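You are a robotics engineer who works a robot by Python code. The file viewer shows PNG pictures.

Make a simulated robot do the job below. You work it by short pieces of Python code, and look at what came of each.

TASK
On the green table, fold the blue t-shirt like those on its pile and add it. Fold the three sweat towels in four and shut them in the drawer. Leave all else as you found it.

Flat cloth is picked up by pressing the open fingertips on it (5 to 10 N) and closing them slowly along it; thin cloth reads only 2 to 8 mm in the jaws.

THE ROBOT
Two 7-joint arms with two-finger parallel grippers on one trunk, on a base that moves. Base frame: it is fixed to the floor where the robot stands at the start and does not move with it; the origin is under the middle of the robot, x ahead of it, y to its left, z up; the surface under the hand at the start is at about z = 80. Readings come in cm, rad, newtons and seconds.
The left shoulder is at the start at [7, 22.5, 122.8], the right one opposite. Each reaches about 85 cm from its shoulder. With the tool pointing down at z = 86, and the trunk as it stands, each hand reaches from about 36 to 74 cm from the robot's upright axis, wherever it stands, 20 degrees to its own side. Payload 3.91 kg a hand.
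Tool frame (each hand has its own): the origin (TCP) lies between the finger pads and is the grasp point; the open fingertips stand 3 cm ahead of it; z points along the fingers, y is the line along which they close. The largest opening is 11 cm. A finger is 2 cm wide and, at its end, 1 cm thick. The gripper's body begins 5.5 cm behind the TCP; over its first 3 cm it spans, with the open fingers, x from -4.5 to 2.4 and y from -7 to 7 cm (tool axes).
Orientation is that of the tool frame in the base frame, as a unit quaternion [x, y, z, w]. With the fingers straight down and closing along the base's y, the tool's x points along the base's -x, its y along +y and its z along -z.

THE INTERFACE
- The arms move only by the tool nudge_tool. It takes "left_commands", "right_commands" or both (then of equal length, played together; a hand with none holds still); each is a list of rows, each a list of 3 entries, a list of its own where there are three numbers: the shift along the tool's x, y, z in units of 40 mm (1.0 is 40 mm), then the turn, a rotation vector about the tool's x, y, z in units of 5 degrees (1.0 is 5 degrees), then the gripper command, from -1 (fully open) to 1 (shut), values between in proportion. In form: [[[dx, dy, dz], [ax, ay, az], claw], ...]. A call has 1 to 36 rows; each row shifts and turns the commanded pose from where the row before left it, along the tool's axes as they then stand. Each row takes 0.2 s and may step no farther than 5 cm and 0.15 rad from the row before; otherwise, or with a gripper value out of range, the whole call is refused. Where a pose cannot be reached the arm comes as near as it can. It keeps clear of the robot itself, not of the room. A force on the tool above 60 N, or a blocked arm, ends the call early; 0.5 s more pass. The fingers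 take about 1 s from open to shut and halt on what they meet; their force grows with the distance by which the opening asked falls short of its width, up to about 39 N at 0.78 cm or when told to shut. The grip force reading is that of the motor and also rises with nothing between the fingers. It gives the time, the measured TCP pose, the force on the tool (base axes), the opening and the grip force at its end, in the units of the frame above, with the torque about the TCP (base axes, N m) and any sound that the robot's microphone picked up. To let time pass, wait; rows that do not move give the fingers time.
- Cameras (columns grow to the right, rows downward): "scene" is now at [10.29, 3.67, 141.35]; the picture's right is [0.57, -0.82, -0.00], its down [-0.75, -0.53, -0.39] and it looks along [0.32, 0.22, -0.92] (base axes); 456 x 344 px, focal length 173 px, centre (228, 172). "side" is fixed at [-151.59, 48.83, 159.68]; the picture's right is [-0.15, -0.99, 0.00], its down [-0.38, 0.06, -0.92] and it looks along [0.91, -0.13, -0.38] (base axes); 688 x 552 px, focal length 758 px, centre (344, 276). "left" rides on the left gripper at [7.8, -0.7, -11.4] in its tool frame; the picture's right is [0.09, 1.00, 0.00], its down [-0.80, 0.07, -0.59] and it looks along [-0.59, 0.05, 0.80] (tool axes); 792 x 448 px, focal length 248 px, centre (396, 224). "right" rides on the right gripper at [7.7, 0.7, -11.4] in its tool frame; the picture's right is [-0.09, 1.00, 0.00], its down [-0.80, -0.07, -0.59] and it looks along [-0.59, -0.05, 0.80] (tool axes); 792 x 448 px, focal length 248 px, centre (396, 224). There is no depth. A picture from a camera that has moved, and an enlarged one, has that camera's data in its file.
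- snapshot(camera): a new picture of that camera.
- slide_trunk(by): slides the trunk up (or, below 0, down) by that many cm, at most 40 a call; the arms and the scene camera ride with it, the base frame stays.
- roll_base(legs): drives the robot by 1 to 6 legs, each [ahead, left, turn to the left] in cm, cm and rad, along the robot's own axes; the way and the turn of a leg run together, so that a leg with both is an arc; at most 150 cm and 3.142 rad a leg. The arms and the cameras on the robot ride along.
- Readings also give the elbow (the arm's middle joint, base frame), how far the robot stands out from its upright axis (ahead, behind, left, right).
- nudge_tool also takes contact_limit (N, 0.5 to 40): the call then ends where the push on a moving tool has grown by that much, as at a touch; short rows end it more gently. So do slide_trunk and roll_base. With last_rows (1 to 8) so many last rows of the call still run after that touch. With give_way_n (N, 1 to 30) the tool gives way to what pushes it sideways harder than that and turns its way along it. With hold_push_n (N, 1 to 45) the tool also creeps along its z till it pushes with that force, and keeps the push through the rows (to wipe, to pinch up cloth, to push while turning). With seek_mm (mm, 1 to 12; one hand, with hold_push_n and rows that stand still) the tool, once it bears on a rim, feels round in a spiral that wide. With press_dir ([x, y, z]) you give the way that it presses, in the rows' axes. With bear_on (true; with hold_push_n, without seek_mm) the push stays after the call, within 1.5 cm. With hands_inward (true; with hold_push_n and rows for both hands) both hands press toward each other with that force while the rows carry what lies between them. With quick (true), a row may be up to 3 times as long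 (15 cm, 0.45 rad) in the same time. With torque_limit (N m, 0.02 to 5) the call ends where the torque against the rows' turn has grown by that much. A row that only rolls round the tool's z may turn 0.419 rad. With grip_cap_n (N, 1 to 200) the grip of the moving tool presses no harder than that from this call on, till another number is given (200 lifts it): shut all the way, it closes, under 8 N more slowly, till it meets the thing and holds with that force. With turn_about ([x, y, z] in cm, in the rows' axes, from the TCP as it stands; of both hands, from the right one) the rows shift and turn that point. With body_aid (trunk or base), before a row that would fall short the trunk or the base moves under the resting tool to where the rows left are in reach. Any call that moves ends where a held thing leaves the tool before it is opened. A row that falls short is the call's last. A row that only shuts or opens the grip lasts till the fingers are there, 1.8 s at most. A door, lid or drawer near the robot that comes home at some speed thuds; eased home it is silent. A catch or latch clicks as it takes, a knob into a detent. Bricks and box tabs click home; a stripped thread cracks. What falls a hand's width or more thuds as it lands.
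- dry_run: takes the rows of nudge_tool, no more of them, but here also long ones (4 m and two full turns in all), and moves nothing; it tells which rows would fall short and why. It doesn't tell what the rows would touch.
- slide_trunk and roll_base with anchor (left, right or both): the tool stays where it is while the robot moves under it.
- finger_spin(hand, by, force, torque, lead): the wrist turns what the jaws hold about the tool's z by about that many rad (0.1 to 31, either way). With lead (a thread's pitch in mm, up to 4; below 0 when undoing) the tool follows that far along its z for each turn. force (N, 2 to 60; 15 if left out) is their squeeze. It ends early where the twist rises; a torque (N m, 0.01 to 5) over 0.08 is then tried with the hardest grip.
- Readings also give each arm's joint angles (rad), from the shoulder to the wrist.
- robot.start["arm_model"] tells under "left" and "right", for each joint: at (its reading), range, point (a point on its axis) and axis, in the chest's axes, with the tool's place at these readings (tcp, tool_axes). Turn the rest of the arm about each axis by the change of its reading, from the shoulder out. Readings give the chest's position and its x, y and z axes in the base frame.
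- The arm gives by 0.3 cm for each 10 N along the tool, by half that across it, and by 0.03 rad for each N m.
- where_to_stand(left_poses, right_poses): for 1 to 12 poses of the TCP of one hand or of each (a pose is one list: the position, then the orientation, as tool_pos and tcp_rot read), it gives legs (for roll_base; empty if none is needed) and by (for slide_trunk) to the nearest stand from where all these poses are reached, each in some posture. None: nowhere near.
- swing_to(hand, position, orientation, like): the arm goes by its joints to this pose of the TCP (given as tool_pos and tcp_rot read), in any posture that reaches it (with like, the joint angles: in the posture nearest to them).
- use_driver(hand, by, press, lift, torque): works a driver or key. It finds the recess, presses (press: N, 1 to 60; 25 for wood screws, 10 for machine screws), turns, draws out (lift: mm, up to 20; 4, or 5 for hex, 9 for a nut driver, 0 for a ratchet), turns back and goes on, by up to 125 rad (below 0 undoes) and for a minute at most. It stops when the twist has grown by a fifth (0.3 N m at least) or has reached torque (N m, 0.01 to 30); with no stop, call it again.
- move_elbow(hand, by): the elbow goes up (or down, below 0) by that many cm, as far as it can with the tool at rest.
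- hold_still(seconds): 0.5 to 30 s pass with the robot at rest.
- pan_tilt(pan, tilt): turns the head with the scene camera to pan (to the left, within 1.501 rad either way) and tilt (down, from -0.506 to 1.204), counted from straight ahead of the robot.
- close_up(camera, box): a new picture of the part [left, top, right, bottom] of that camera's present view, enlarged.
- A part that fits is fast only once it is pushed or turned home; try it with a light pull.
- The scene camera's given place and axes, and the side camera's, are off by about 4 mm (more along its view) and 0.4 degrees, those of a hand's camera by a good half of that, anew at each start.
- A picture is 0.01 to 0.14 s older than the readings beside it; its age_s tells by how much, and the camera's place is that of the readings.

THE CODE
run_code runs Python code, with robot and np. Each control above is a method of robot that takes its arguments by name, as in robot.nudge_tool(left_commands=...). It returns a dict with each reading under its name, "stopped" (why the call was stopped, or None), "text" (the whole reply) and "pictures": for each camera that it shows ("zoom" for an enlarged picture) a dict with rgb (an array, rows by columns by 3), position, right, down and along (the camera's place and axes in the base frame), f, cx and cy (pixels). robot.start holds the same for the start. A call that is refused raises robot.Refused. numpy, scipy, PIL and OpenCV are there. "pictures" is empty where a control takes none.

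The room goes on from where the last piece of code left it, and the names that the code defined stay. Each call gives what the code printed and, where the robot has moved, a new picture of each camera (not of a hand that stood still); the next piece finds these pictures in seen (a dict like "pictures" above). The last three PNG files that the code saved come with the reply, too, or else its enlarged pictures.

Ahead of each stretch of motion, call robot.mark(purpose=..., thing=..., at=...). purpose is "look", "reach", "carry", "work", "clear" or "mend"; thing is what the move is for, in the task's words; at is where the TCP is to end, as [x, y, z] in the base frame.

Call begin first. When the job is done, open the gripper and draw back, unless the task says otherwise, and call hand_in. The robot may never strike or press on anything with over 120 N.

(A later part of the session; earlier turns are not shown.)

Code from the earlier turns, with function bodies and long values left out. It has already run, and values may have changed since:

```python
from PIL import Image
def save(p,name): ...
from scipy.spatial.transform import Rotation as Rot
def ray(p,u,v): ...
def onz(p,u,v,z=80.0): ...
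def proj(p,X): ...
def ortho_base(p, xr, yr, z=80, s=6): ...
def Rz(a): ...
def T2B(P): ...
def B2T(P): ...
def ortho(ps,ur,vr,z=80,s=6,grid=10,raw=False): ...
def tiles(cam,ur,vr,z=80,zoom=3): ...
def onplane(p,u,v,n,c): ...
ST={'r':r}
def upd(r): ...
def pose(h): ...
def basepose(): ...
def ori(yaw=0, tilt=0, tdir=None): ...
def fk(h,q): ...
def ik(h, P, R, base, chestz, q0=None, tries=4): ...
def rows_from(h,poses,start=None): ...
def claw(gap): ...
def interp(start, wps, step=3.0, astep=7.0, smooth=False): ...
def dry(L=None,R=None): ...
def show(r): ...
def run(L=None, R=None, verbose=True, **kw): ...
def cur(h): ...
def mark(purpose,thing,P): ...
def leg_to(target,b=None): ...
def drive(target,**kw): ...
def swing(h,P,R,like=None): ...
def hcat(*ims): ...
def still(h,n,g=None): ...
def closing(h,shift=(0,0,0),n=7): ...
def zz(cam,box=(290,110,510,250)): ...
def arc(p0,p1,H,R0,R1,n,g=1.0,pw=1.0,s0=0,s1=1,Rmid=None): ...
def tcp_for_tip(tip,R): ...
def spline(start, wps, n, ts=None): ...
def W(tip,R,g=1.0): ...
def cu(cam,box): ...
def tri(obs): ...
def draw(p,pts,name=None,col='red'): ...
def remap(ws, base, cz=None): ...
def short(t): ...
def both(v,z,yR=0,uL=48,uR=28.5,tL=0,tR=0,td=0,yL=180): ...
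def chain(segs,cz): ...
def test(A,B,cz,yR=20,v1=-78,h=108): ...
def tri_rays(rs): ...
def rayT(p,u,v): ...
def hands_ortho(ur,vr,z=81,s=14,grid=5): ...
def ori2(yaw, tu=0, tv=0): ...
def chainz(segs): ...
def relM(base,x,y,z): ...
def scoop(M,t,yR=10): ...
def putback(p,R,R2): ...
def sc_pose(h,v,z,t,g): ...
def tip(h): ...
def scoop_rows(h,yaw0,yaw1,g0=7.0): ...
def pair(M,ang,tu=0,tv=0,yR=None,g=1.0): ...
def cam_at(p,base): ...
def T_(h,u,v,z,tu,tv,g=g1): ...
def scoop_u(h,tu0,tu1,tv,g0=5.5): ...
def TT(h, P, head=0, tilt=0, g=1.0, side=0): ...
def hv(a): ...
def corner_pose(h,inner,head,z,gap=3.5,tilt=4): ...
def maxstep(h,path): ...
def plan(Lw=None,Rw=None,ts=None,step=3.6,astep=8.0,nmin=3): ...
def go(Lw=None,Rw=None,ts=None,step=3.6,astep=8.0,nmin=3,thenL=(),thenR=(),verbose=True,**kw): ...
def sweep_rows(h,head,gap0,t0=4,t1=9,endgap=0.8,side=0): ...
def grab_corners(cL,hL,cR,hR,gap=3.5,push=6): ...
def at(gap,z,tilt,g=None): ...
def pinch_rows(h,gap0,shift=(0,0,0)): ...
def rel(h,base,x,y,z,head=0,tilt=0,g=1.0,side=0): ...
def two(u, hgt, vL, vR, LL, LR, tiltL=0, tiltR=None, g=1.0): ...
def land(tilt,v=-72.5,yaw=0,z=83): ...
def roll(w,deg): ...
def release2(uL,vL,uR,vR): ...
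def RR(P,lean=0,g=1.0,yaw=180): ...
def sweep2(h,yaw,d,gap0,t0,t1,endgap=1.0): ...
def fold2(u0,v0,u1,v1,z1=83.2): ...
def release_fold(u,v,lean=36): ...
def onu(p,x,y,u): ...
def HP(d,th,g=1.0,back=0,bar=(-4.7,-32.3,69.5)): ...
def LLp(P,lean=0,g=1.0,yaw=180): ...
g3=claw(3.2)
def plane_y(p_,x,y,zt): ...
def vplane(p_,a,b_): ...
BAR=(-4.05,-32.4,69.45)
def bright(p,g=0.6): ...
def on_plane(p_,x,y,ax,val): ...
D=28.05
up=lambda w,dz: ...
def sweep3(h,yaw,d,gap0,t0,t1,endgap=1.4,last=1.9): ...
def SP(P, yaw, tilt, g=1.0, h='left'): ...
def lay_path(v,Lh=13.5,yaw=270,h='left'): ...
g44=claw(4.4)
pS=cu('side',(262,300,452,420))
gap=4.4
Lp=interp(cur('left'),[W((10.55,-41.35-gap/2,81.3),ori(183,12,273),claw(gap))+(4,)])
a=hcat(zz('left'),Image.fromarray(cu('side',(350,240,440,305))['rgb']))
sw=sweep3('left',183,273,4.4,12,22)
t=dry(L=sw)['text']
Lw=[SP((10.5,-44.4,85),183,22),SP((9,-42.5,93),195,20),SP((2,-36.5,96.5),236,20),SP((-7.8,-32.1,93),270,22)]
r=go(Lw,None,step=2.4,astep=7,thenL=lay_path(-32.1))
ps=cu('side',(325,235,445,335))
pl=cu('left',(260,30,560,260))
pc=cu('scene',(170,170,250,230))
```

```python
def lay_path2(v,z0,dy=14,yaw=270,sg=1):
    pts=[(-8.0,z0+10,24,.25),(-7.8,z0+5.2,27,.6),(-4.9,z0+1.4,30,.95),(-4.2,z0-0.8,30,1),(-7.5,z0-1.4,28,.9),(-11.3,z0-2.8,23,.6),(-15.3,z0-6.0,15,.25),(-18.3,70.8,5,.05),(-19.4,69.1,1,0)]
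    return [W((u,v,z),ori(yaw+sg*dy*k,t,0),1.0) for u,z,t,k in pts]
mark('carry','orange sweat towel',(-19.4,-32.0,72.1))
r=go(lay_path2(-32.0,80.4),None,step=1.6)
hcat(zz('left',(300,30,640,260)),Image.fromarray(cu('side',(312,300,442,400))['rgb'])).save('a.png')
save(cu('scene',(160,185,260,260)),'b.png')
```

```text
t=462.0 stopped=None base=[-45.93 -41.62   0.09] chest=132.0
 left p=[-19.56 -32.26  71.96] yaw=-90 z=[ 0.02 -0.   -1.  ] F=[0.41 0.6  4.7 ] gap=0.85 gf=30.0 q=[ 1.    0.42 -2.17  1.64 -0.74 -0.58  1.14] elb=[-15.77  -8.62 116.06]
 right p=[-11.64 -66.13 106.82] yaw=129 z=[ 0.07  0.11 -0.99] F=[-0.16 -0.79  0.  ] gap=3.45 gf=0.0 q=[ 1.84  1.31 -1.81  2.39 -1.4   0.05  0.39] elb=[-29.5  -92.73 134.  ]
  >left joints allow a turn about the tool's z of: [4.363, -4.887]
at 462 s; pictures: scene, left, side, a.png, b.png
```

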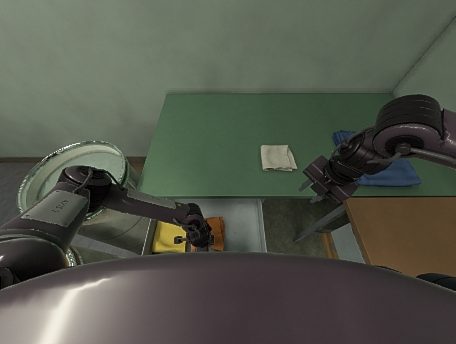

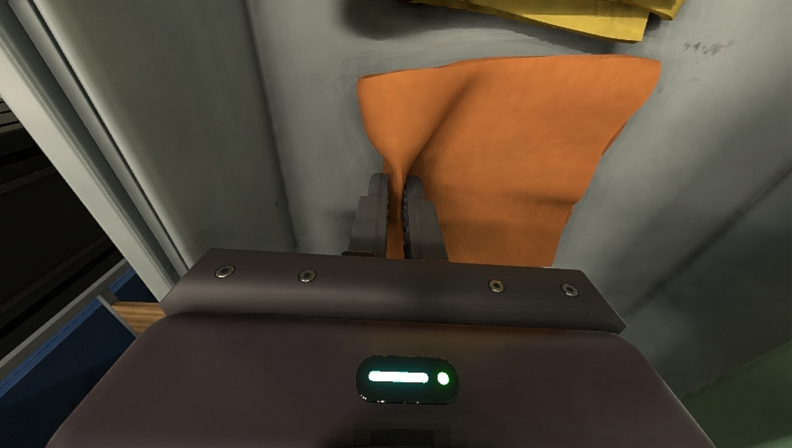

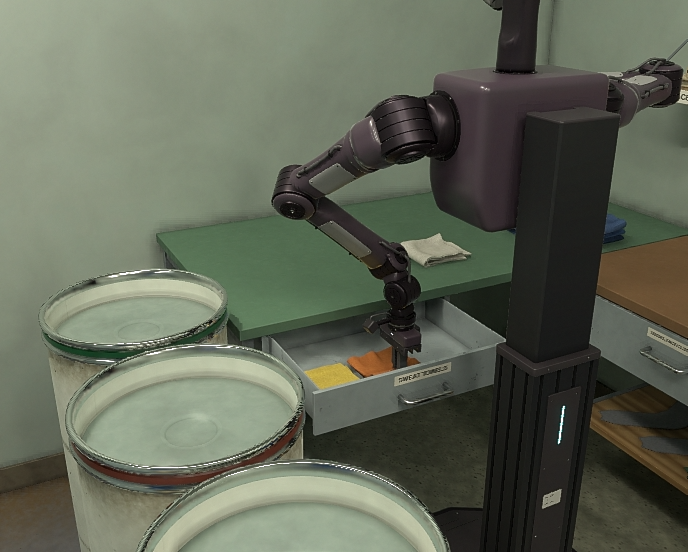

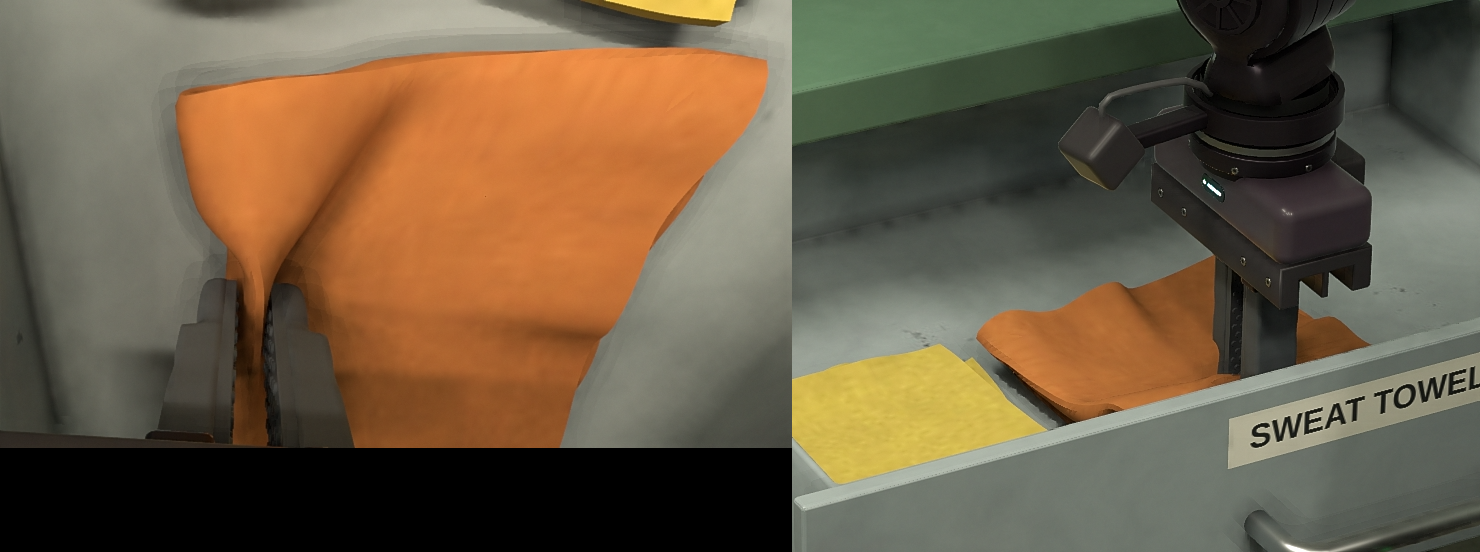

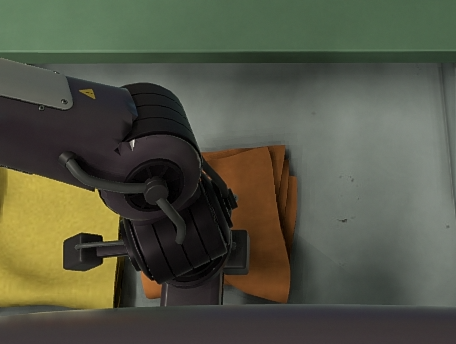

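```python
mark('clear','orange sweat towel',(-10,-18,98))
t0=tip('left')
L1=[TT('left',(t0[0]+du,t0[1],z),0,1,claw(gp)) for gp,z,du in [(1.8,69.3,0),(3.0,69.5,0),(4.4,69.8,-.1),(4.4,70.5,-.2),(4.4,71.8,-.2)]]
Lw=[TT('left',(-19.2,-32,76.5),0,1,g44),TT('left',(-15,-27,86),0,0,g44),TT('left',(-9,-19,95),0,0,g44)]
L2=spline(L1[-1],Lw,10,[0,2,6,10])
print(maxstep('left',L1+L2)); t=dry(L=L1+L2)['text']; assert 'every row' in t,t
run(L=L1+L2[:4],verbose=False)
a=cu('left',(280,0,640,230)); save(a,'c.png')
r=run(L=L2[4:])
ps=tiles('scene',(-28,0),(-58,-6),z=68,zoom=4)
ortho(ps,(-28,0),(-60,-4),s=18,grid=5,z=68.3).save('a.png')
pS=cu('side',(292,310,442,410)); save(pS,'b.png')
```

```text
(np.float64(3.5951379490072393), np.float64(0.29285137650358334))
t=466.5 stopped=None base=[-45.93 -41.62   0.09] chest=132.0
 left p=[ -8.92 -19.18  98.05] yaw=-90 z=[-0.01  0.   -1.  ] F=[-0.09  0.98 -0.4 ] gap=4.37 gf=0.1 q=[ 1.61  1.02 -1.89  2.14 -1.32 -0.14  1.09] elb=[-21.55   5.28 131.78]
 right p=[-11.56 -66.11 106.88] yaw=129 z=[ 0.07  0.11 -0.99] F=[ 0.28 -0.73  0.4 ] gap=3.45 gf=0.1 q=[ 1.84  1.31 -1.81  2.39 -1.4   0.05  0.39] elb=[-29.58 -92.71 134.  ]
  >left joints allow a turn about the tool's z of: [4.189, -1.92]
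at 467 s; pictures: scene, left, side, c.png, a.png, b.png
```

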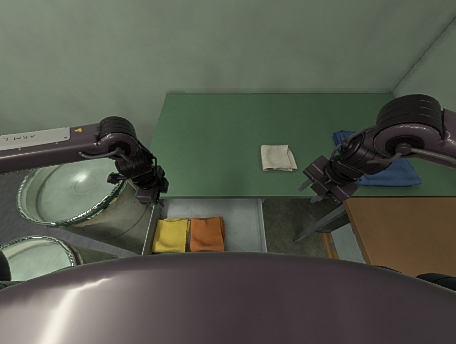

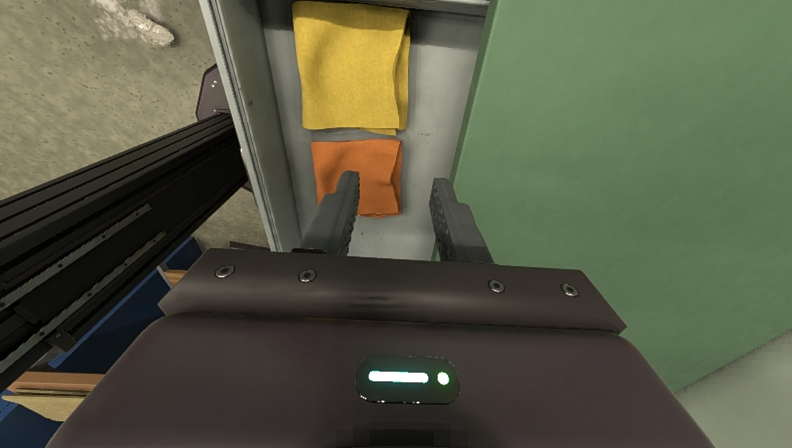

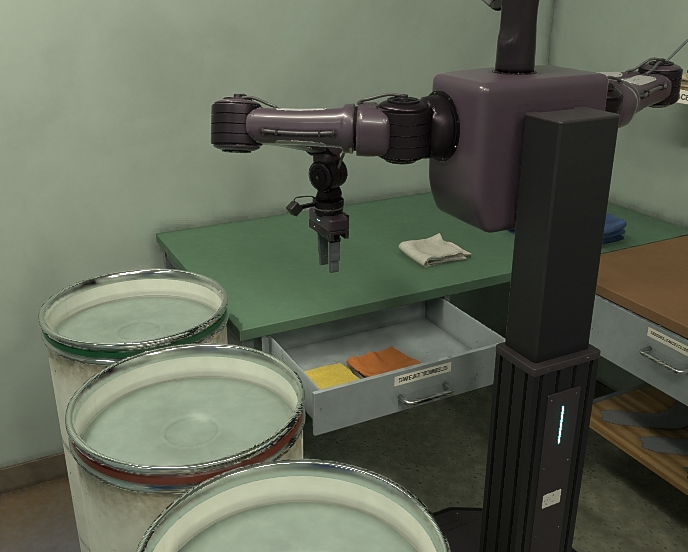

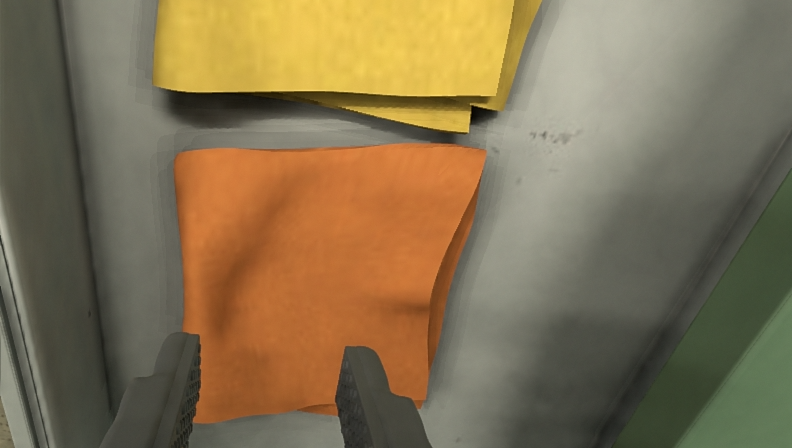

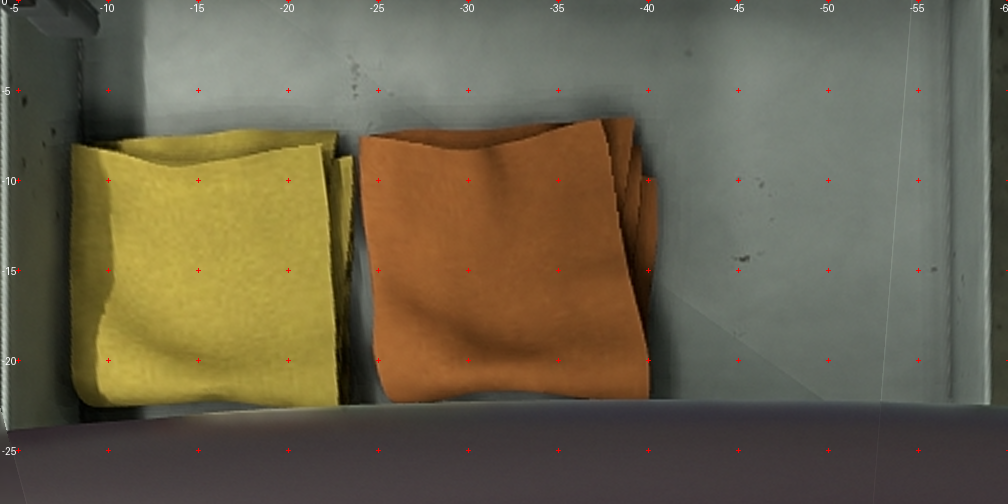

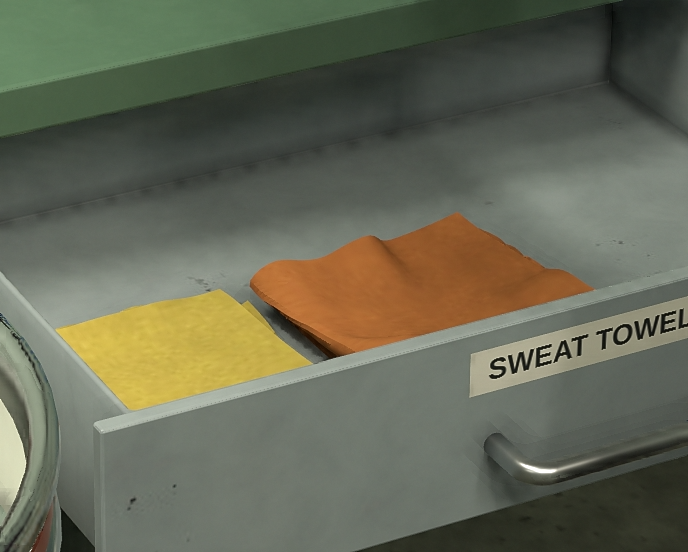

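```python
bright(cu('side',(340,338,425,385)),0.8).save('a.png')
bright(cu('right',(230,150,420,270)),0.8).save('b.png')
bright(cu('left',(290,115,430,230)),0.9).save('c.png')
```

```text
at 467 s; pictures: a.png, b.png, c.png
```

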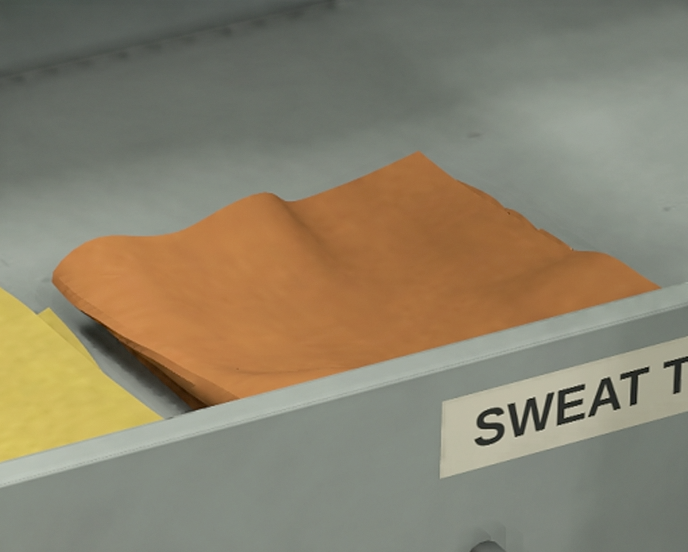

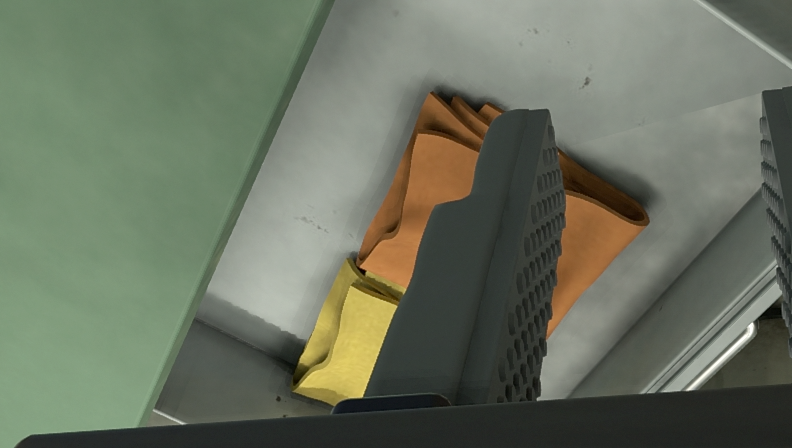

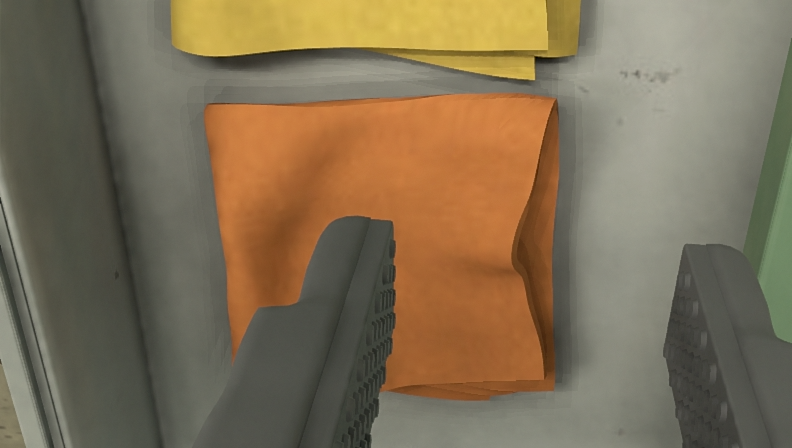

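```python
b=basepose(); cz=ST['r']['chest position'][2]
def WG(P,lean,tu,g=1.0): return W(P,ori2(0,tu,-lean),g)
for base in [b,b+[4,-3,0]]:
 for c in (cz,126,122):
  for tu in (0,12):
    seq=[TT('right',(0,-62,98),-40,0),WG((19,-60,87),10,tu),WG((20,-60.4,80.4),12,tu),WG((20,-61.8,80.6),22,tu),W((15,-58,95),ori(25,20,-65)),W((2,-52,96.5),ori(60,20,-30))]+lay_path2(-48.6,80.4,14,90)[::2]
    print(base[:2],c,tu,short(dry(R=remap(seq,base,c))['text'])[:130])
```

```text
[-45.93 -41.62] 132.0 0 right hand would fall short: row 2, 3, 4, 5 (row 2: joint 3 at its end; short by 0.6 cm and 0.017 rad)
[-45.93 -41.62] 132.0 12 right hand would fall short: row 4 (row 4: joint 3 at its end; short by 0.4 cm and 0.07 rad)
[-45.93 -41.62] 126 0 right hand would fall short: row 3, 4, 5 (row 3: joint 3 at its end; short by 4.8 cm and 0.035 rad)
[-45.93 -41.62] 126 12 every row is in reach
[-45.93 -41.62] 122 0 right hand would fall short: row 3, 4 (row 3: joint 3 at its end; short by 2.3 cm and 0.017 rad)
[-45.93 -41.62] 122 12 every row is in reach
[-41.93 -44.62] 132.0 0 right hand would fall short: row 3, 4 (row 3: joint 3 at its end; short by 1.8 cm and 0.017 rad)
[-41.93 -44.62] 132.0 12 every row is in reach
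[-41.93 -44.62] 126 0 right hand would fall short: row 4 (row 4: joint 3 at its end; short by 0.4 cm and 0.07 rad)
[-41.93 -44.62] 126 12 every row is in reach
[-41.93 -44.62] 122 0 every row is in reach
[-41.93 -44.62] 122 12 every row is in reach
at 467 s; pictures: scene, side
```

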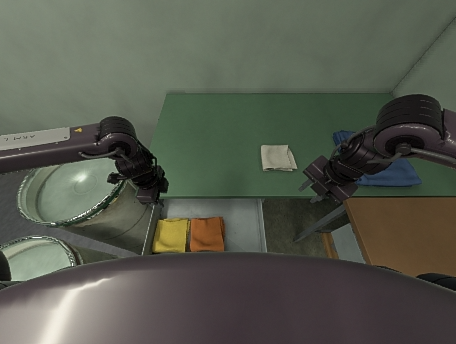

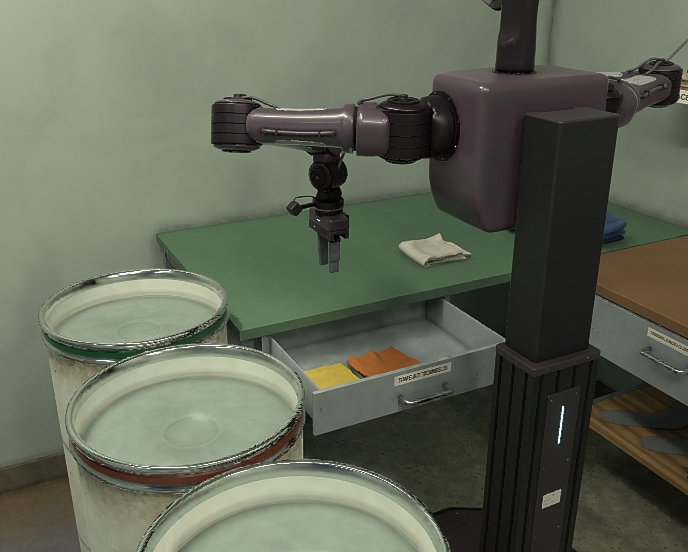

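```python
for c in (127,125):
  for th in (20,28,36):
    start=up(cur('left'),c-cz)
    Lw=[TT('left',(-24,-26,81),0,th*.8,g3),TT('left',(-31.5,-31,78.5),0,th,g3),HP(D,th,g3,back=3,bar=BAR),HP(D,th,g3,bar=BAR)]
    Lp=spline(start,Lw,14)+[HP(d,th+(36-th)*(D-d)/D,bar=BAR) for d in np.linspace(D,0,10)[1:]]
    print(c,th,short(dry(L=remap(Lp,b,c))['text'])[:150])
  for tu in (10,):
    seq=[TT('right',(0,-62,98),-40,0),WG((19,-60,87),10,tu),WG((20,-60.4,80.4),12,tu),WG((20,-61.8,80.6),22,tu)]
    print('white',c,tu,short(dry(R=remap(seq,b,c))['text'])[:130])
```

```text
127 20 every row is in reach
127 28 every row is in reach
127 36 every row is in reach
white 127 10 every row is in reach
125 20 left hand would fall short: row 8, 9, 10 (row 8: the arm would meet the robot's body; short by 3.0 cm and 0.017 rad)
125 28 left hand would fall short: row 8, 9 (row 8: the arm would meet the robot's body; short by 1.1 cm and 0.0 rad)
125 36 left hand would fall short: row 7, 8, 9, 10, 11, 12, 13 (row 7: the arm would meet the robot's body; short by 1.8 cm and 0.035 rad)
white 125 10 every row is in reach
at 467 s; pictures: scene, side
```

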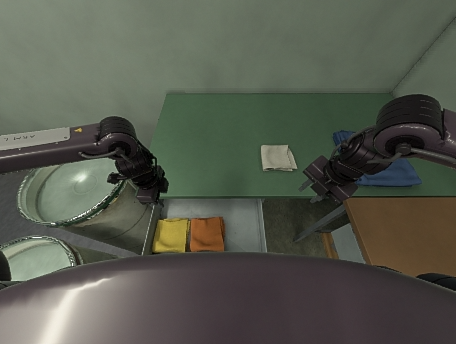

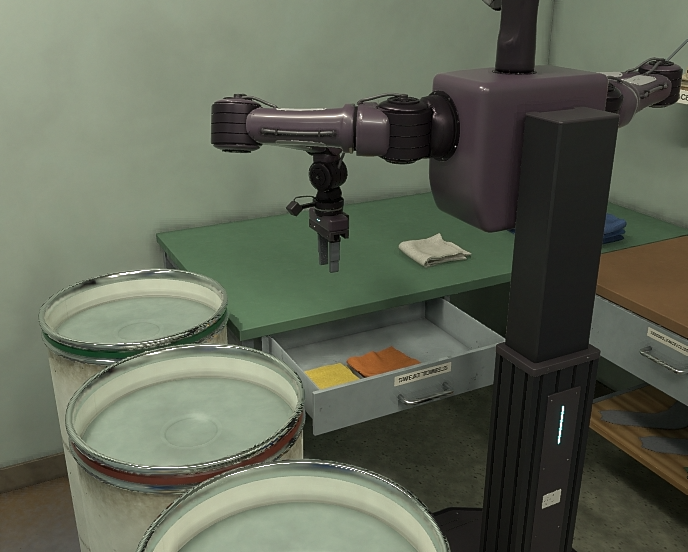

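```python
SD=10
def WG(P,yaw,tilt,g=1.0,sd=SD): return W(P,ori(yaw,tilt,yaw-90)*Rot.from_rotvec([0,-np.radians(sd),0]),g)
mark('reach','white sweat towel',(19.5,-59.5,89))
r=upd(robot.slide_trunk(by=-4.7))
Rw=[WG((4,-63,96),62,4,g44,4),WG((19.7,-60.0,86),0,11,g44)]
r=go(None,Rw,step=3.2,astep=8)
pr=robot.snapshot(camera='right')['pictures']['right']
ps=tiles('scene',(8,32),(-80,-52),zoom=4)
hcat(ortho(pr,(5,35),(-82,-50),s=18,grid=5,z=81.3),ortho(ps,(5,35),(-82,-50),s=18,grid=5,z=81.3)).save('a.png')
```

```text
t=471.4 stopped=None base=[-45.93 -41.62   0.09] chest=127.2
 left p=[ -8.99 -19.1   93.37] yaw=-90 z=[-0.  0. -1.] F=[ 0.35 -0.22  0.5 ] gap=4.37 gf=0.0 q=[ 1.63  1.02 -1.92  2.15 -1.31 -0.13  1.1 ] elb=[-21.86   5.46 127.55]
 right p=[ 19.   -59.51  88.75] yaw=2 z=[ 0.17 -0.19 -0.97] F=[-0.32  0.    0.4 ] gap=4.31 gf=0.1 q=[ 1.47  0.18 -1.92  0.77 -1.21 -0.07  2.19] elb=[ -9.31 -67.61 123.3 ]
  >right joints allow a turn about the tool's z of: [4.014, -5.585]
at 471 s; pictures: scene, right, left, side, a.png
```

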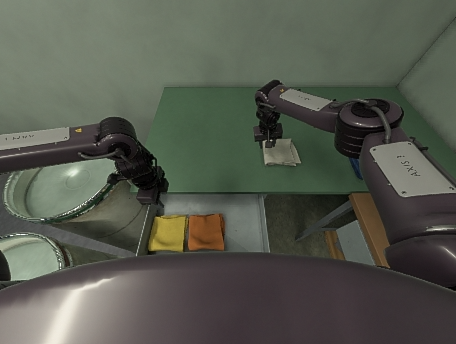

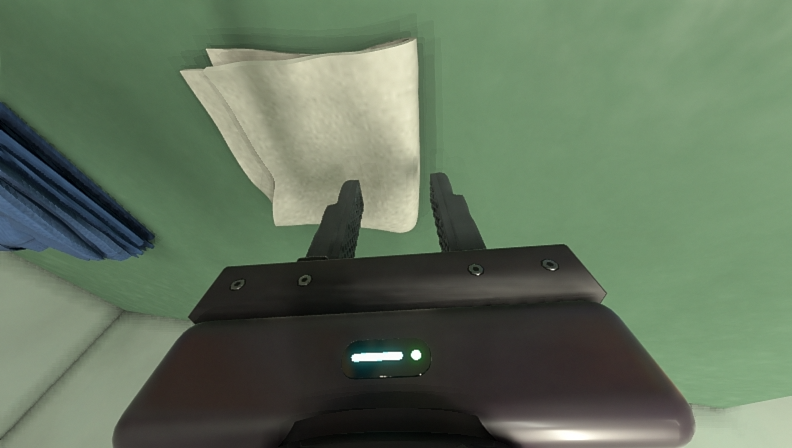

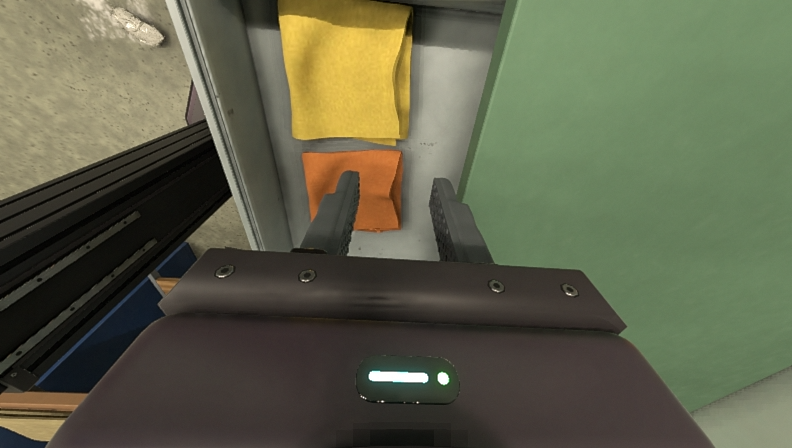

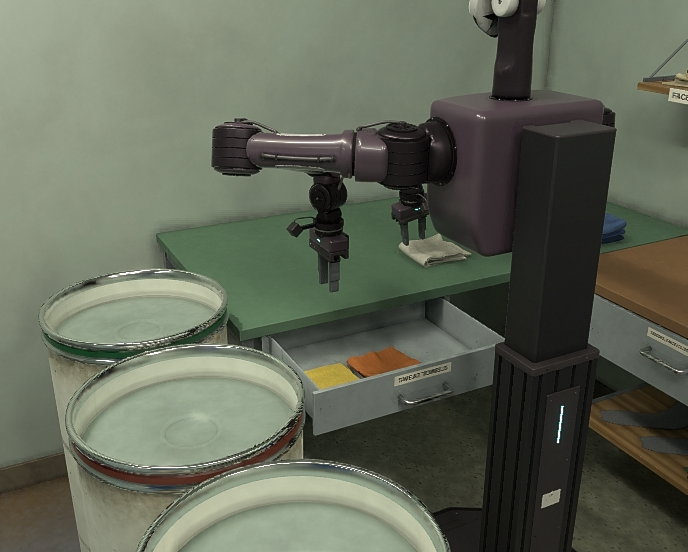

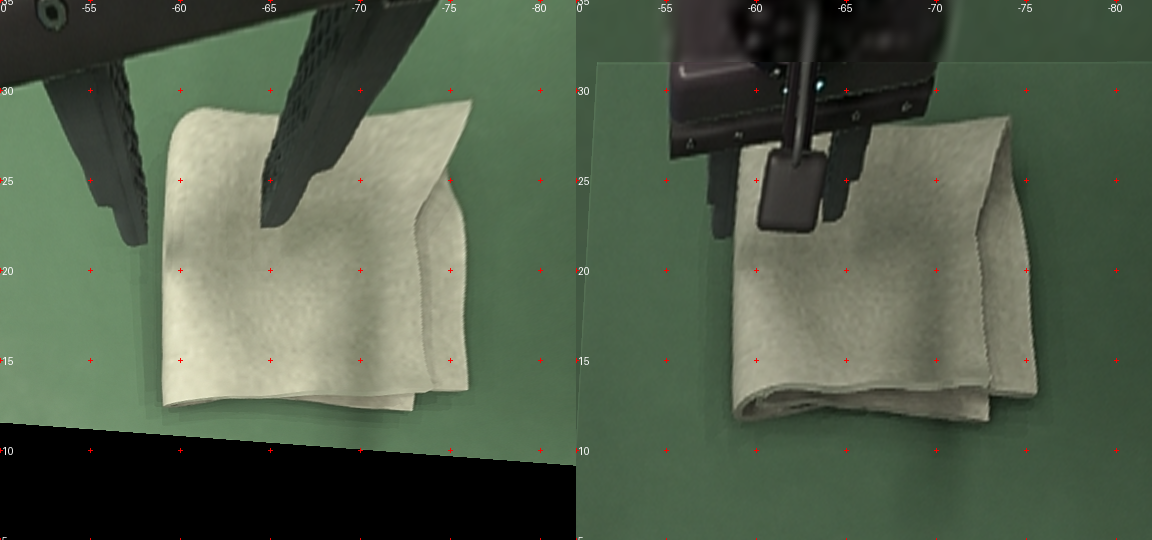

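```python
gap=4.4
mark('reach','white sweat towel',(19.5,-60,83.7))
Rp=interp(cur('right'),[WG((19.9,-58.4-gap/2,81.4),0,12,claw(gap))+(4,)])
t=dry(R=Rp+[WG((19.9,-60.6,80.3),0,12),WG((19.9,-62,80.6),0,22)])['text']; print(t); assert 'every row' in t
run(R=Rp,verbose=False)
r=run(R=still('right',4),hold_push_n=7,verbose=False)
print(tip('right'),r['right_ft_force'])
zz('right').save('a.png')
sw=[(W(w[0]+3*w[1].apply([0,0,1]),w[1]*Rot.from_rotvec([0,-np.radians(SD),0]),w[2])) for w in sweep3('right',0,-90,4.4,12,22)]
t=dry(R=sw)['text']; print(t)
if r['right_ft_force'][2]>1.5 and tip('right')[2]<81.15 and 'every row' in t:
    r=run(R=sw,hold_push_n=6)
print(tip('right'))
hcat(zz('right'),Image.fromarray(cu('side',(385,215,475,280))['rgb'])).save('b.png')
```

```text
every row is in reach
[ 20.15 -60.71  80.93] [-0.6, 0.0, 3.3]
every row is in reach
t=477.0 stopped=None base=[-45.93 -41.62   0.09] chest=127.3
 left p=[ -8.84 -19.11  93.37] yaw=-90 z=[-0.01  0.   -1.  ] F=[-0.25  0.19 -0.1 ] gap=4.37 gf=0.1 q=[ 1.63  1.02 -1.92  2.15 -1.31 -0.13  1.1 ] elb=[-21.68   4.94 127.28]
 right p=[ 19.71 -60.88  84.15] yaw=3 z=[ 0.18 -0.37 -0.91] F=[1.46 1.83 6.5 ] gap=0.91 gf=38.1 q=[ 1.32 -0.06 -2.05  0.35 -1.19 -0.09  2.08] elb=[-10.29 -60.57 118.8 ]
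  >right joints allow a turn about the tool's z of: [3.84, -5.411]
[ 20.25 -61.98  81.41]
at 477 s; pictures: scene, right, side, a.png, b.png
```

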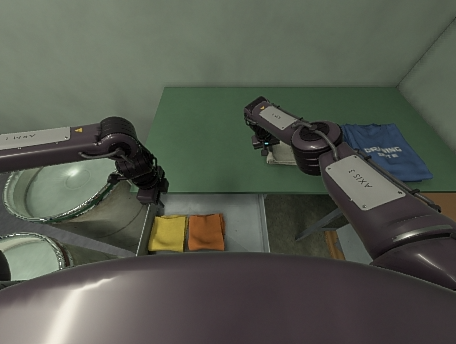

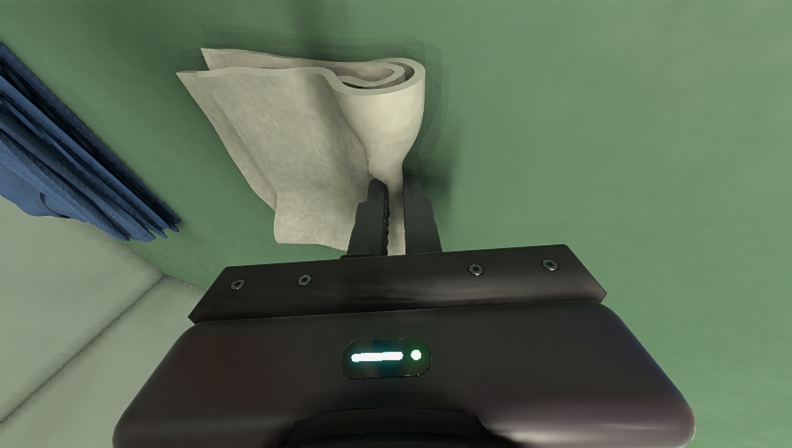

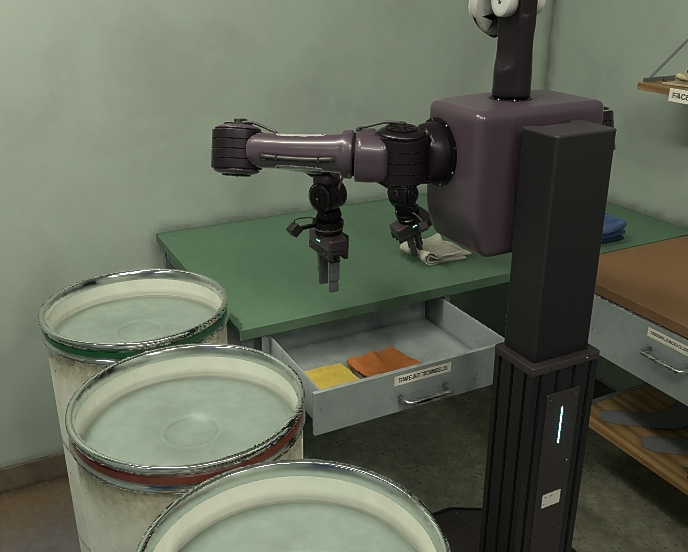

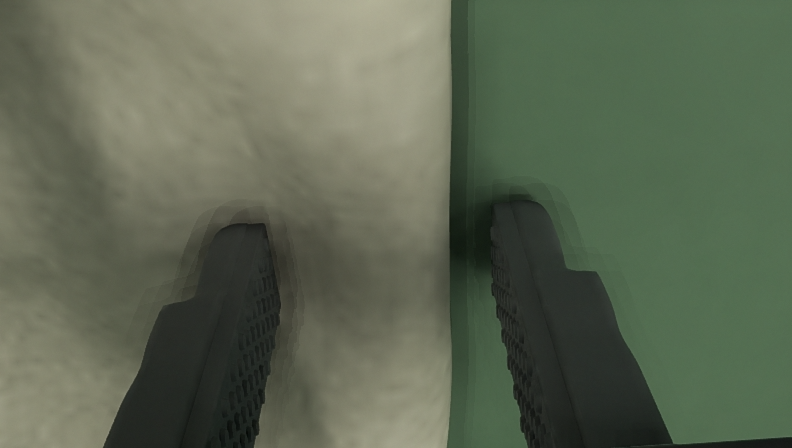

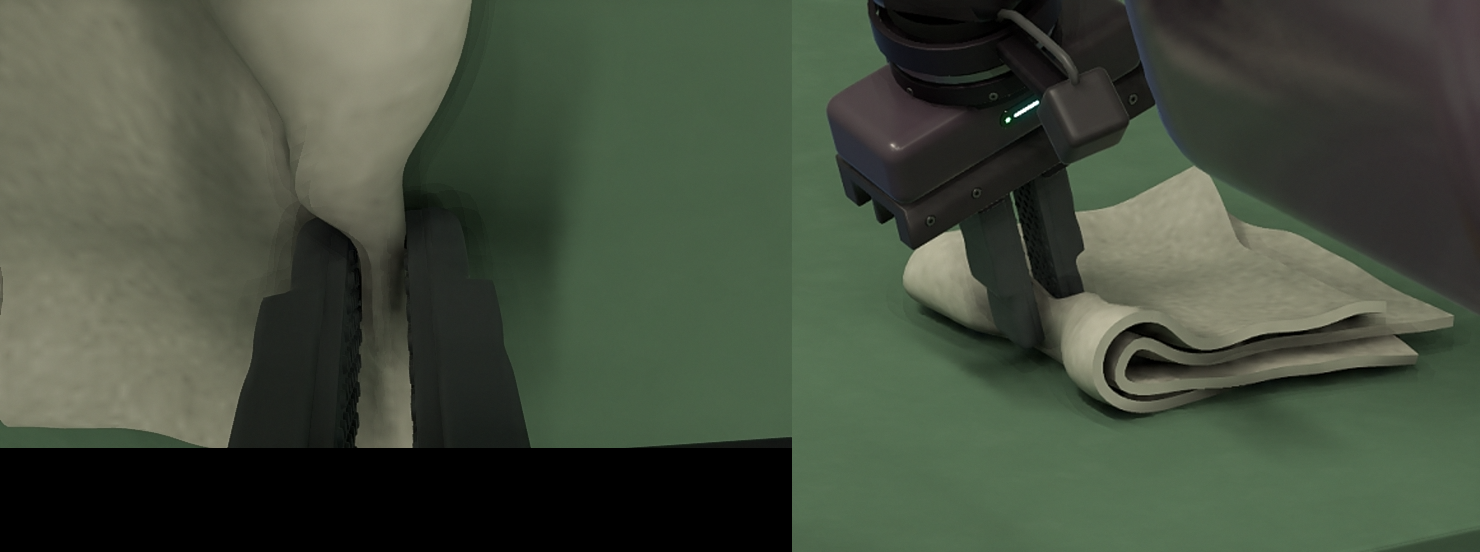

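```python
def lay_path3(v,z0,dy=14):
    pts=[(-8.0,z0+10,24,.25),(-7.8,z0+5.2,27,.6),(-4.9,z0+1.4,30,.95),(-4.2,z0-0.8,30,1),(-7.5,z0-1.4,28,.9),(-11.3,z0-2.8,23,.6),(-15.3,z0-6.0,15,.25),(-18.3,71.0,5,.05),(-19.4,69.5,1,0)]
    return [WG((u,v,z),90+dy*k,t) for u,z,t,k in pts]
Rw=[WG((19.6,-61.6,85.2),0,22),WG((16.5,-59.5,93),14,20),WG((6,-53.5,96.8),54,20),WG((-7.8,-48.4,93.3),90,22)]
mark('carry','white sweat towel',(-19.4,-48.9,72.4))
r=go(None,Rw,step=2.5,astep=7,thenR=lay_path3(-48.4,80.4))
ps=cu('side',(385,225,505,325)); save(ps,'a.png')
pr=cu('right',(240,30,540,260)); save(pr,'b.png')
pl=robot.snapshot(camera='left')['pictures']['left']
pc=cu('scene',(215,160,295,220)); save(pc,'c.png')
print(tip('right'))
```

```text
t=481.5 stopped=None base=[-45.93 -41.62   0.09] chest=127.2
 left p=[ -8.85 -19.15  93.38] yaw=-90 z=[-0.01  0.   -1.  ] F=[ 0.67  0.72 -0.4 ] gap=4.37 gf=0.1 q=[ 1.63  1.02 -1.92  2.14 -1.31 -0.13  1.1 ] elb=[-21.6    5.3  127.69]
 right p=[ -8.89 -48.99  95.89] yaw=94 z=[ 0.36  0.18 -0.92] F=[-0.48 -0.79 -0.6 ] gap=0.89 gf=35.2 q=[ 1.71  0.63 -1.99  2.32 -1.07 -0.52  1.55] elb=[-13.76 -80.89 130.09]
  >right joints allow a turn about the tool's z of: [1.571, -4.712]
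[ -7.8  -48.45  93.14]
at 483 s; pictures: scene, right, side, a.png, b.png, c.png
```

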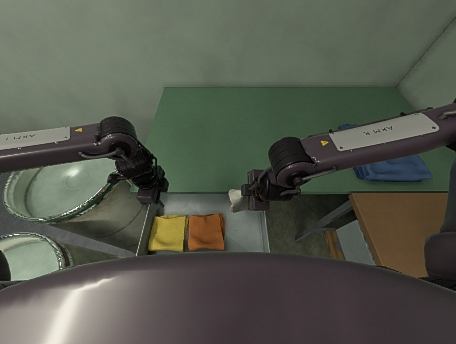

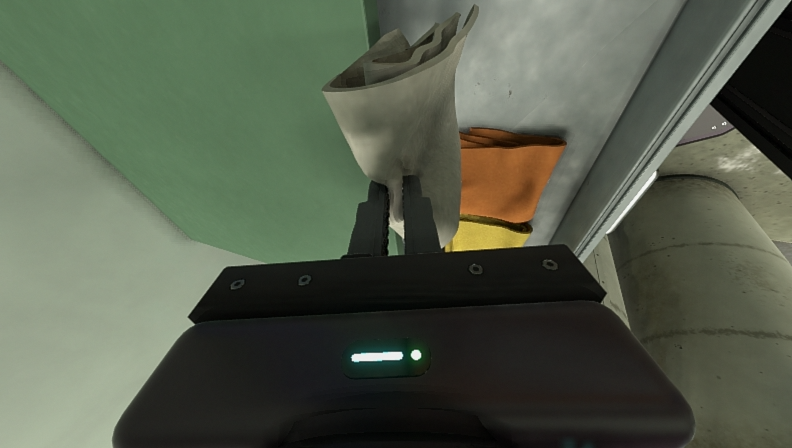

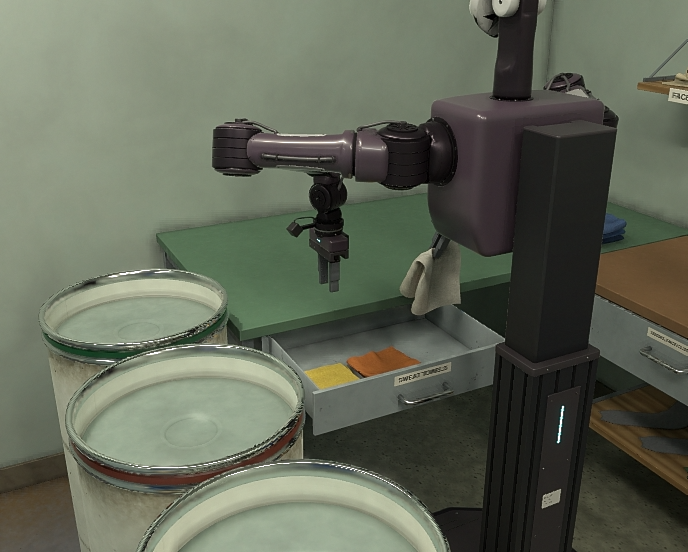

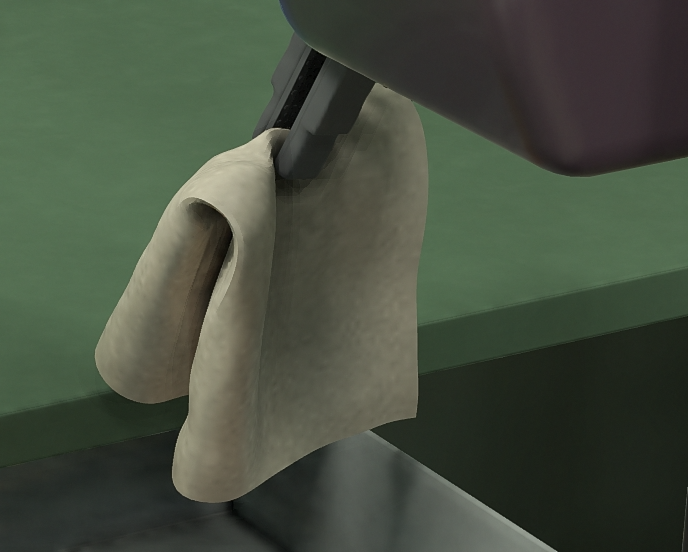

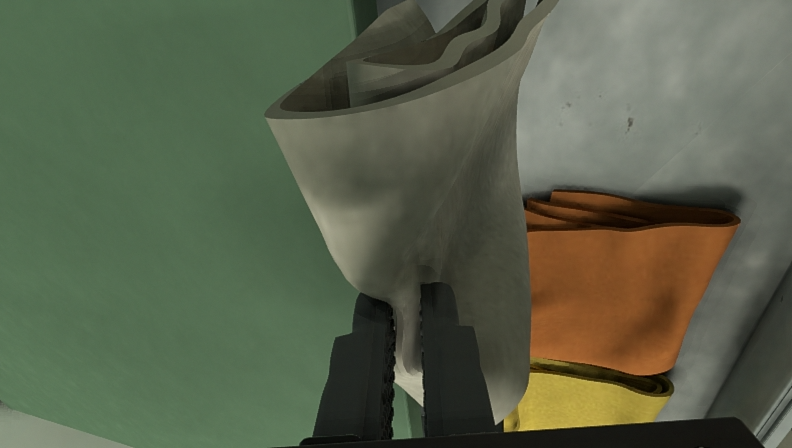

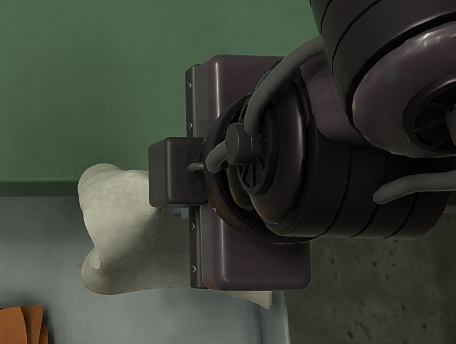

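```python
pf=robot.snapshot(camera='right')['pictures']['right']
print('lead open corner',tri([(ps,416,417),(pf,475,6),(pc,271,308)]))
print('lead tube',tri([(ps,174,485),(pc,82,268)]))
print('trail tube',tri([(ps,96,357),(pc,80,180)]))
print('spine open end',onz(pr,266,116,95),B2T(onz(pr,266,116,95)))
```

```text
lead open corner (array([ -9.91, -55.47,  79.32]), [0.58, 0.3, 0.51])
lead tube (array([ -7.36, -42.71,  77.94]), [0.55, 0.55])
trail tube (array([ -1.96, -42.2 ,  82.15]), [0.09, 0.09])
spine open end [22.15 -4.47 95.  ] [ -5.8  -55.02  95.  ]
at 485 s; pictures: none, as the robot has not moved
```

```python
mark('carry','white sweat towel',(-19.4,-48.9,72.4))
r=go(None,lay_path3(-48.35,81.1,4),step=1.6)
hcat(zz('right',(150,20,520,260)),Image.fromarray(cu('side',(362,295,502,395))['rgb'])).save('a.png')
save(cu('scene',(195,185,295,260)),'b.png')
```

```text
t=489.3 stopped=None base=[-45.93 -41.62   0.09] chest=127.2
 left p=[ -8.85 -19.14  93.38] yaw=-90 z=[-0.01  0.   -1.  ] F=[ 0.38 -0.13 -0.5 ] gap=4.37 gf=0.1 q=[ 1.63  1.02 -1.92  2.14 -1.31 -0.13  1.1 ] elb=[-21.6    5.3  127.69]
 right p=[-19.58 -49.12  72.42] yaw=90 z=[ 0.02  0.16 -0.99] F=[ 0.63 -0.32 -0.1 ] gap=0.86 gf=34.5 q=[ 1.1   0.54 -2.16  1.86 -0.64 -0.56  1.1 ] elb=[-15.79 -78.32 114.17]
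  >right joints allow a turn about the tool's z of: [4.712, -4.363]
at 489 s; pictures: scene, right, side, a.png, b.png
```

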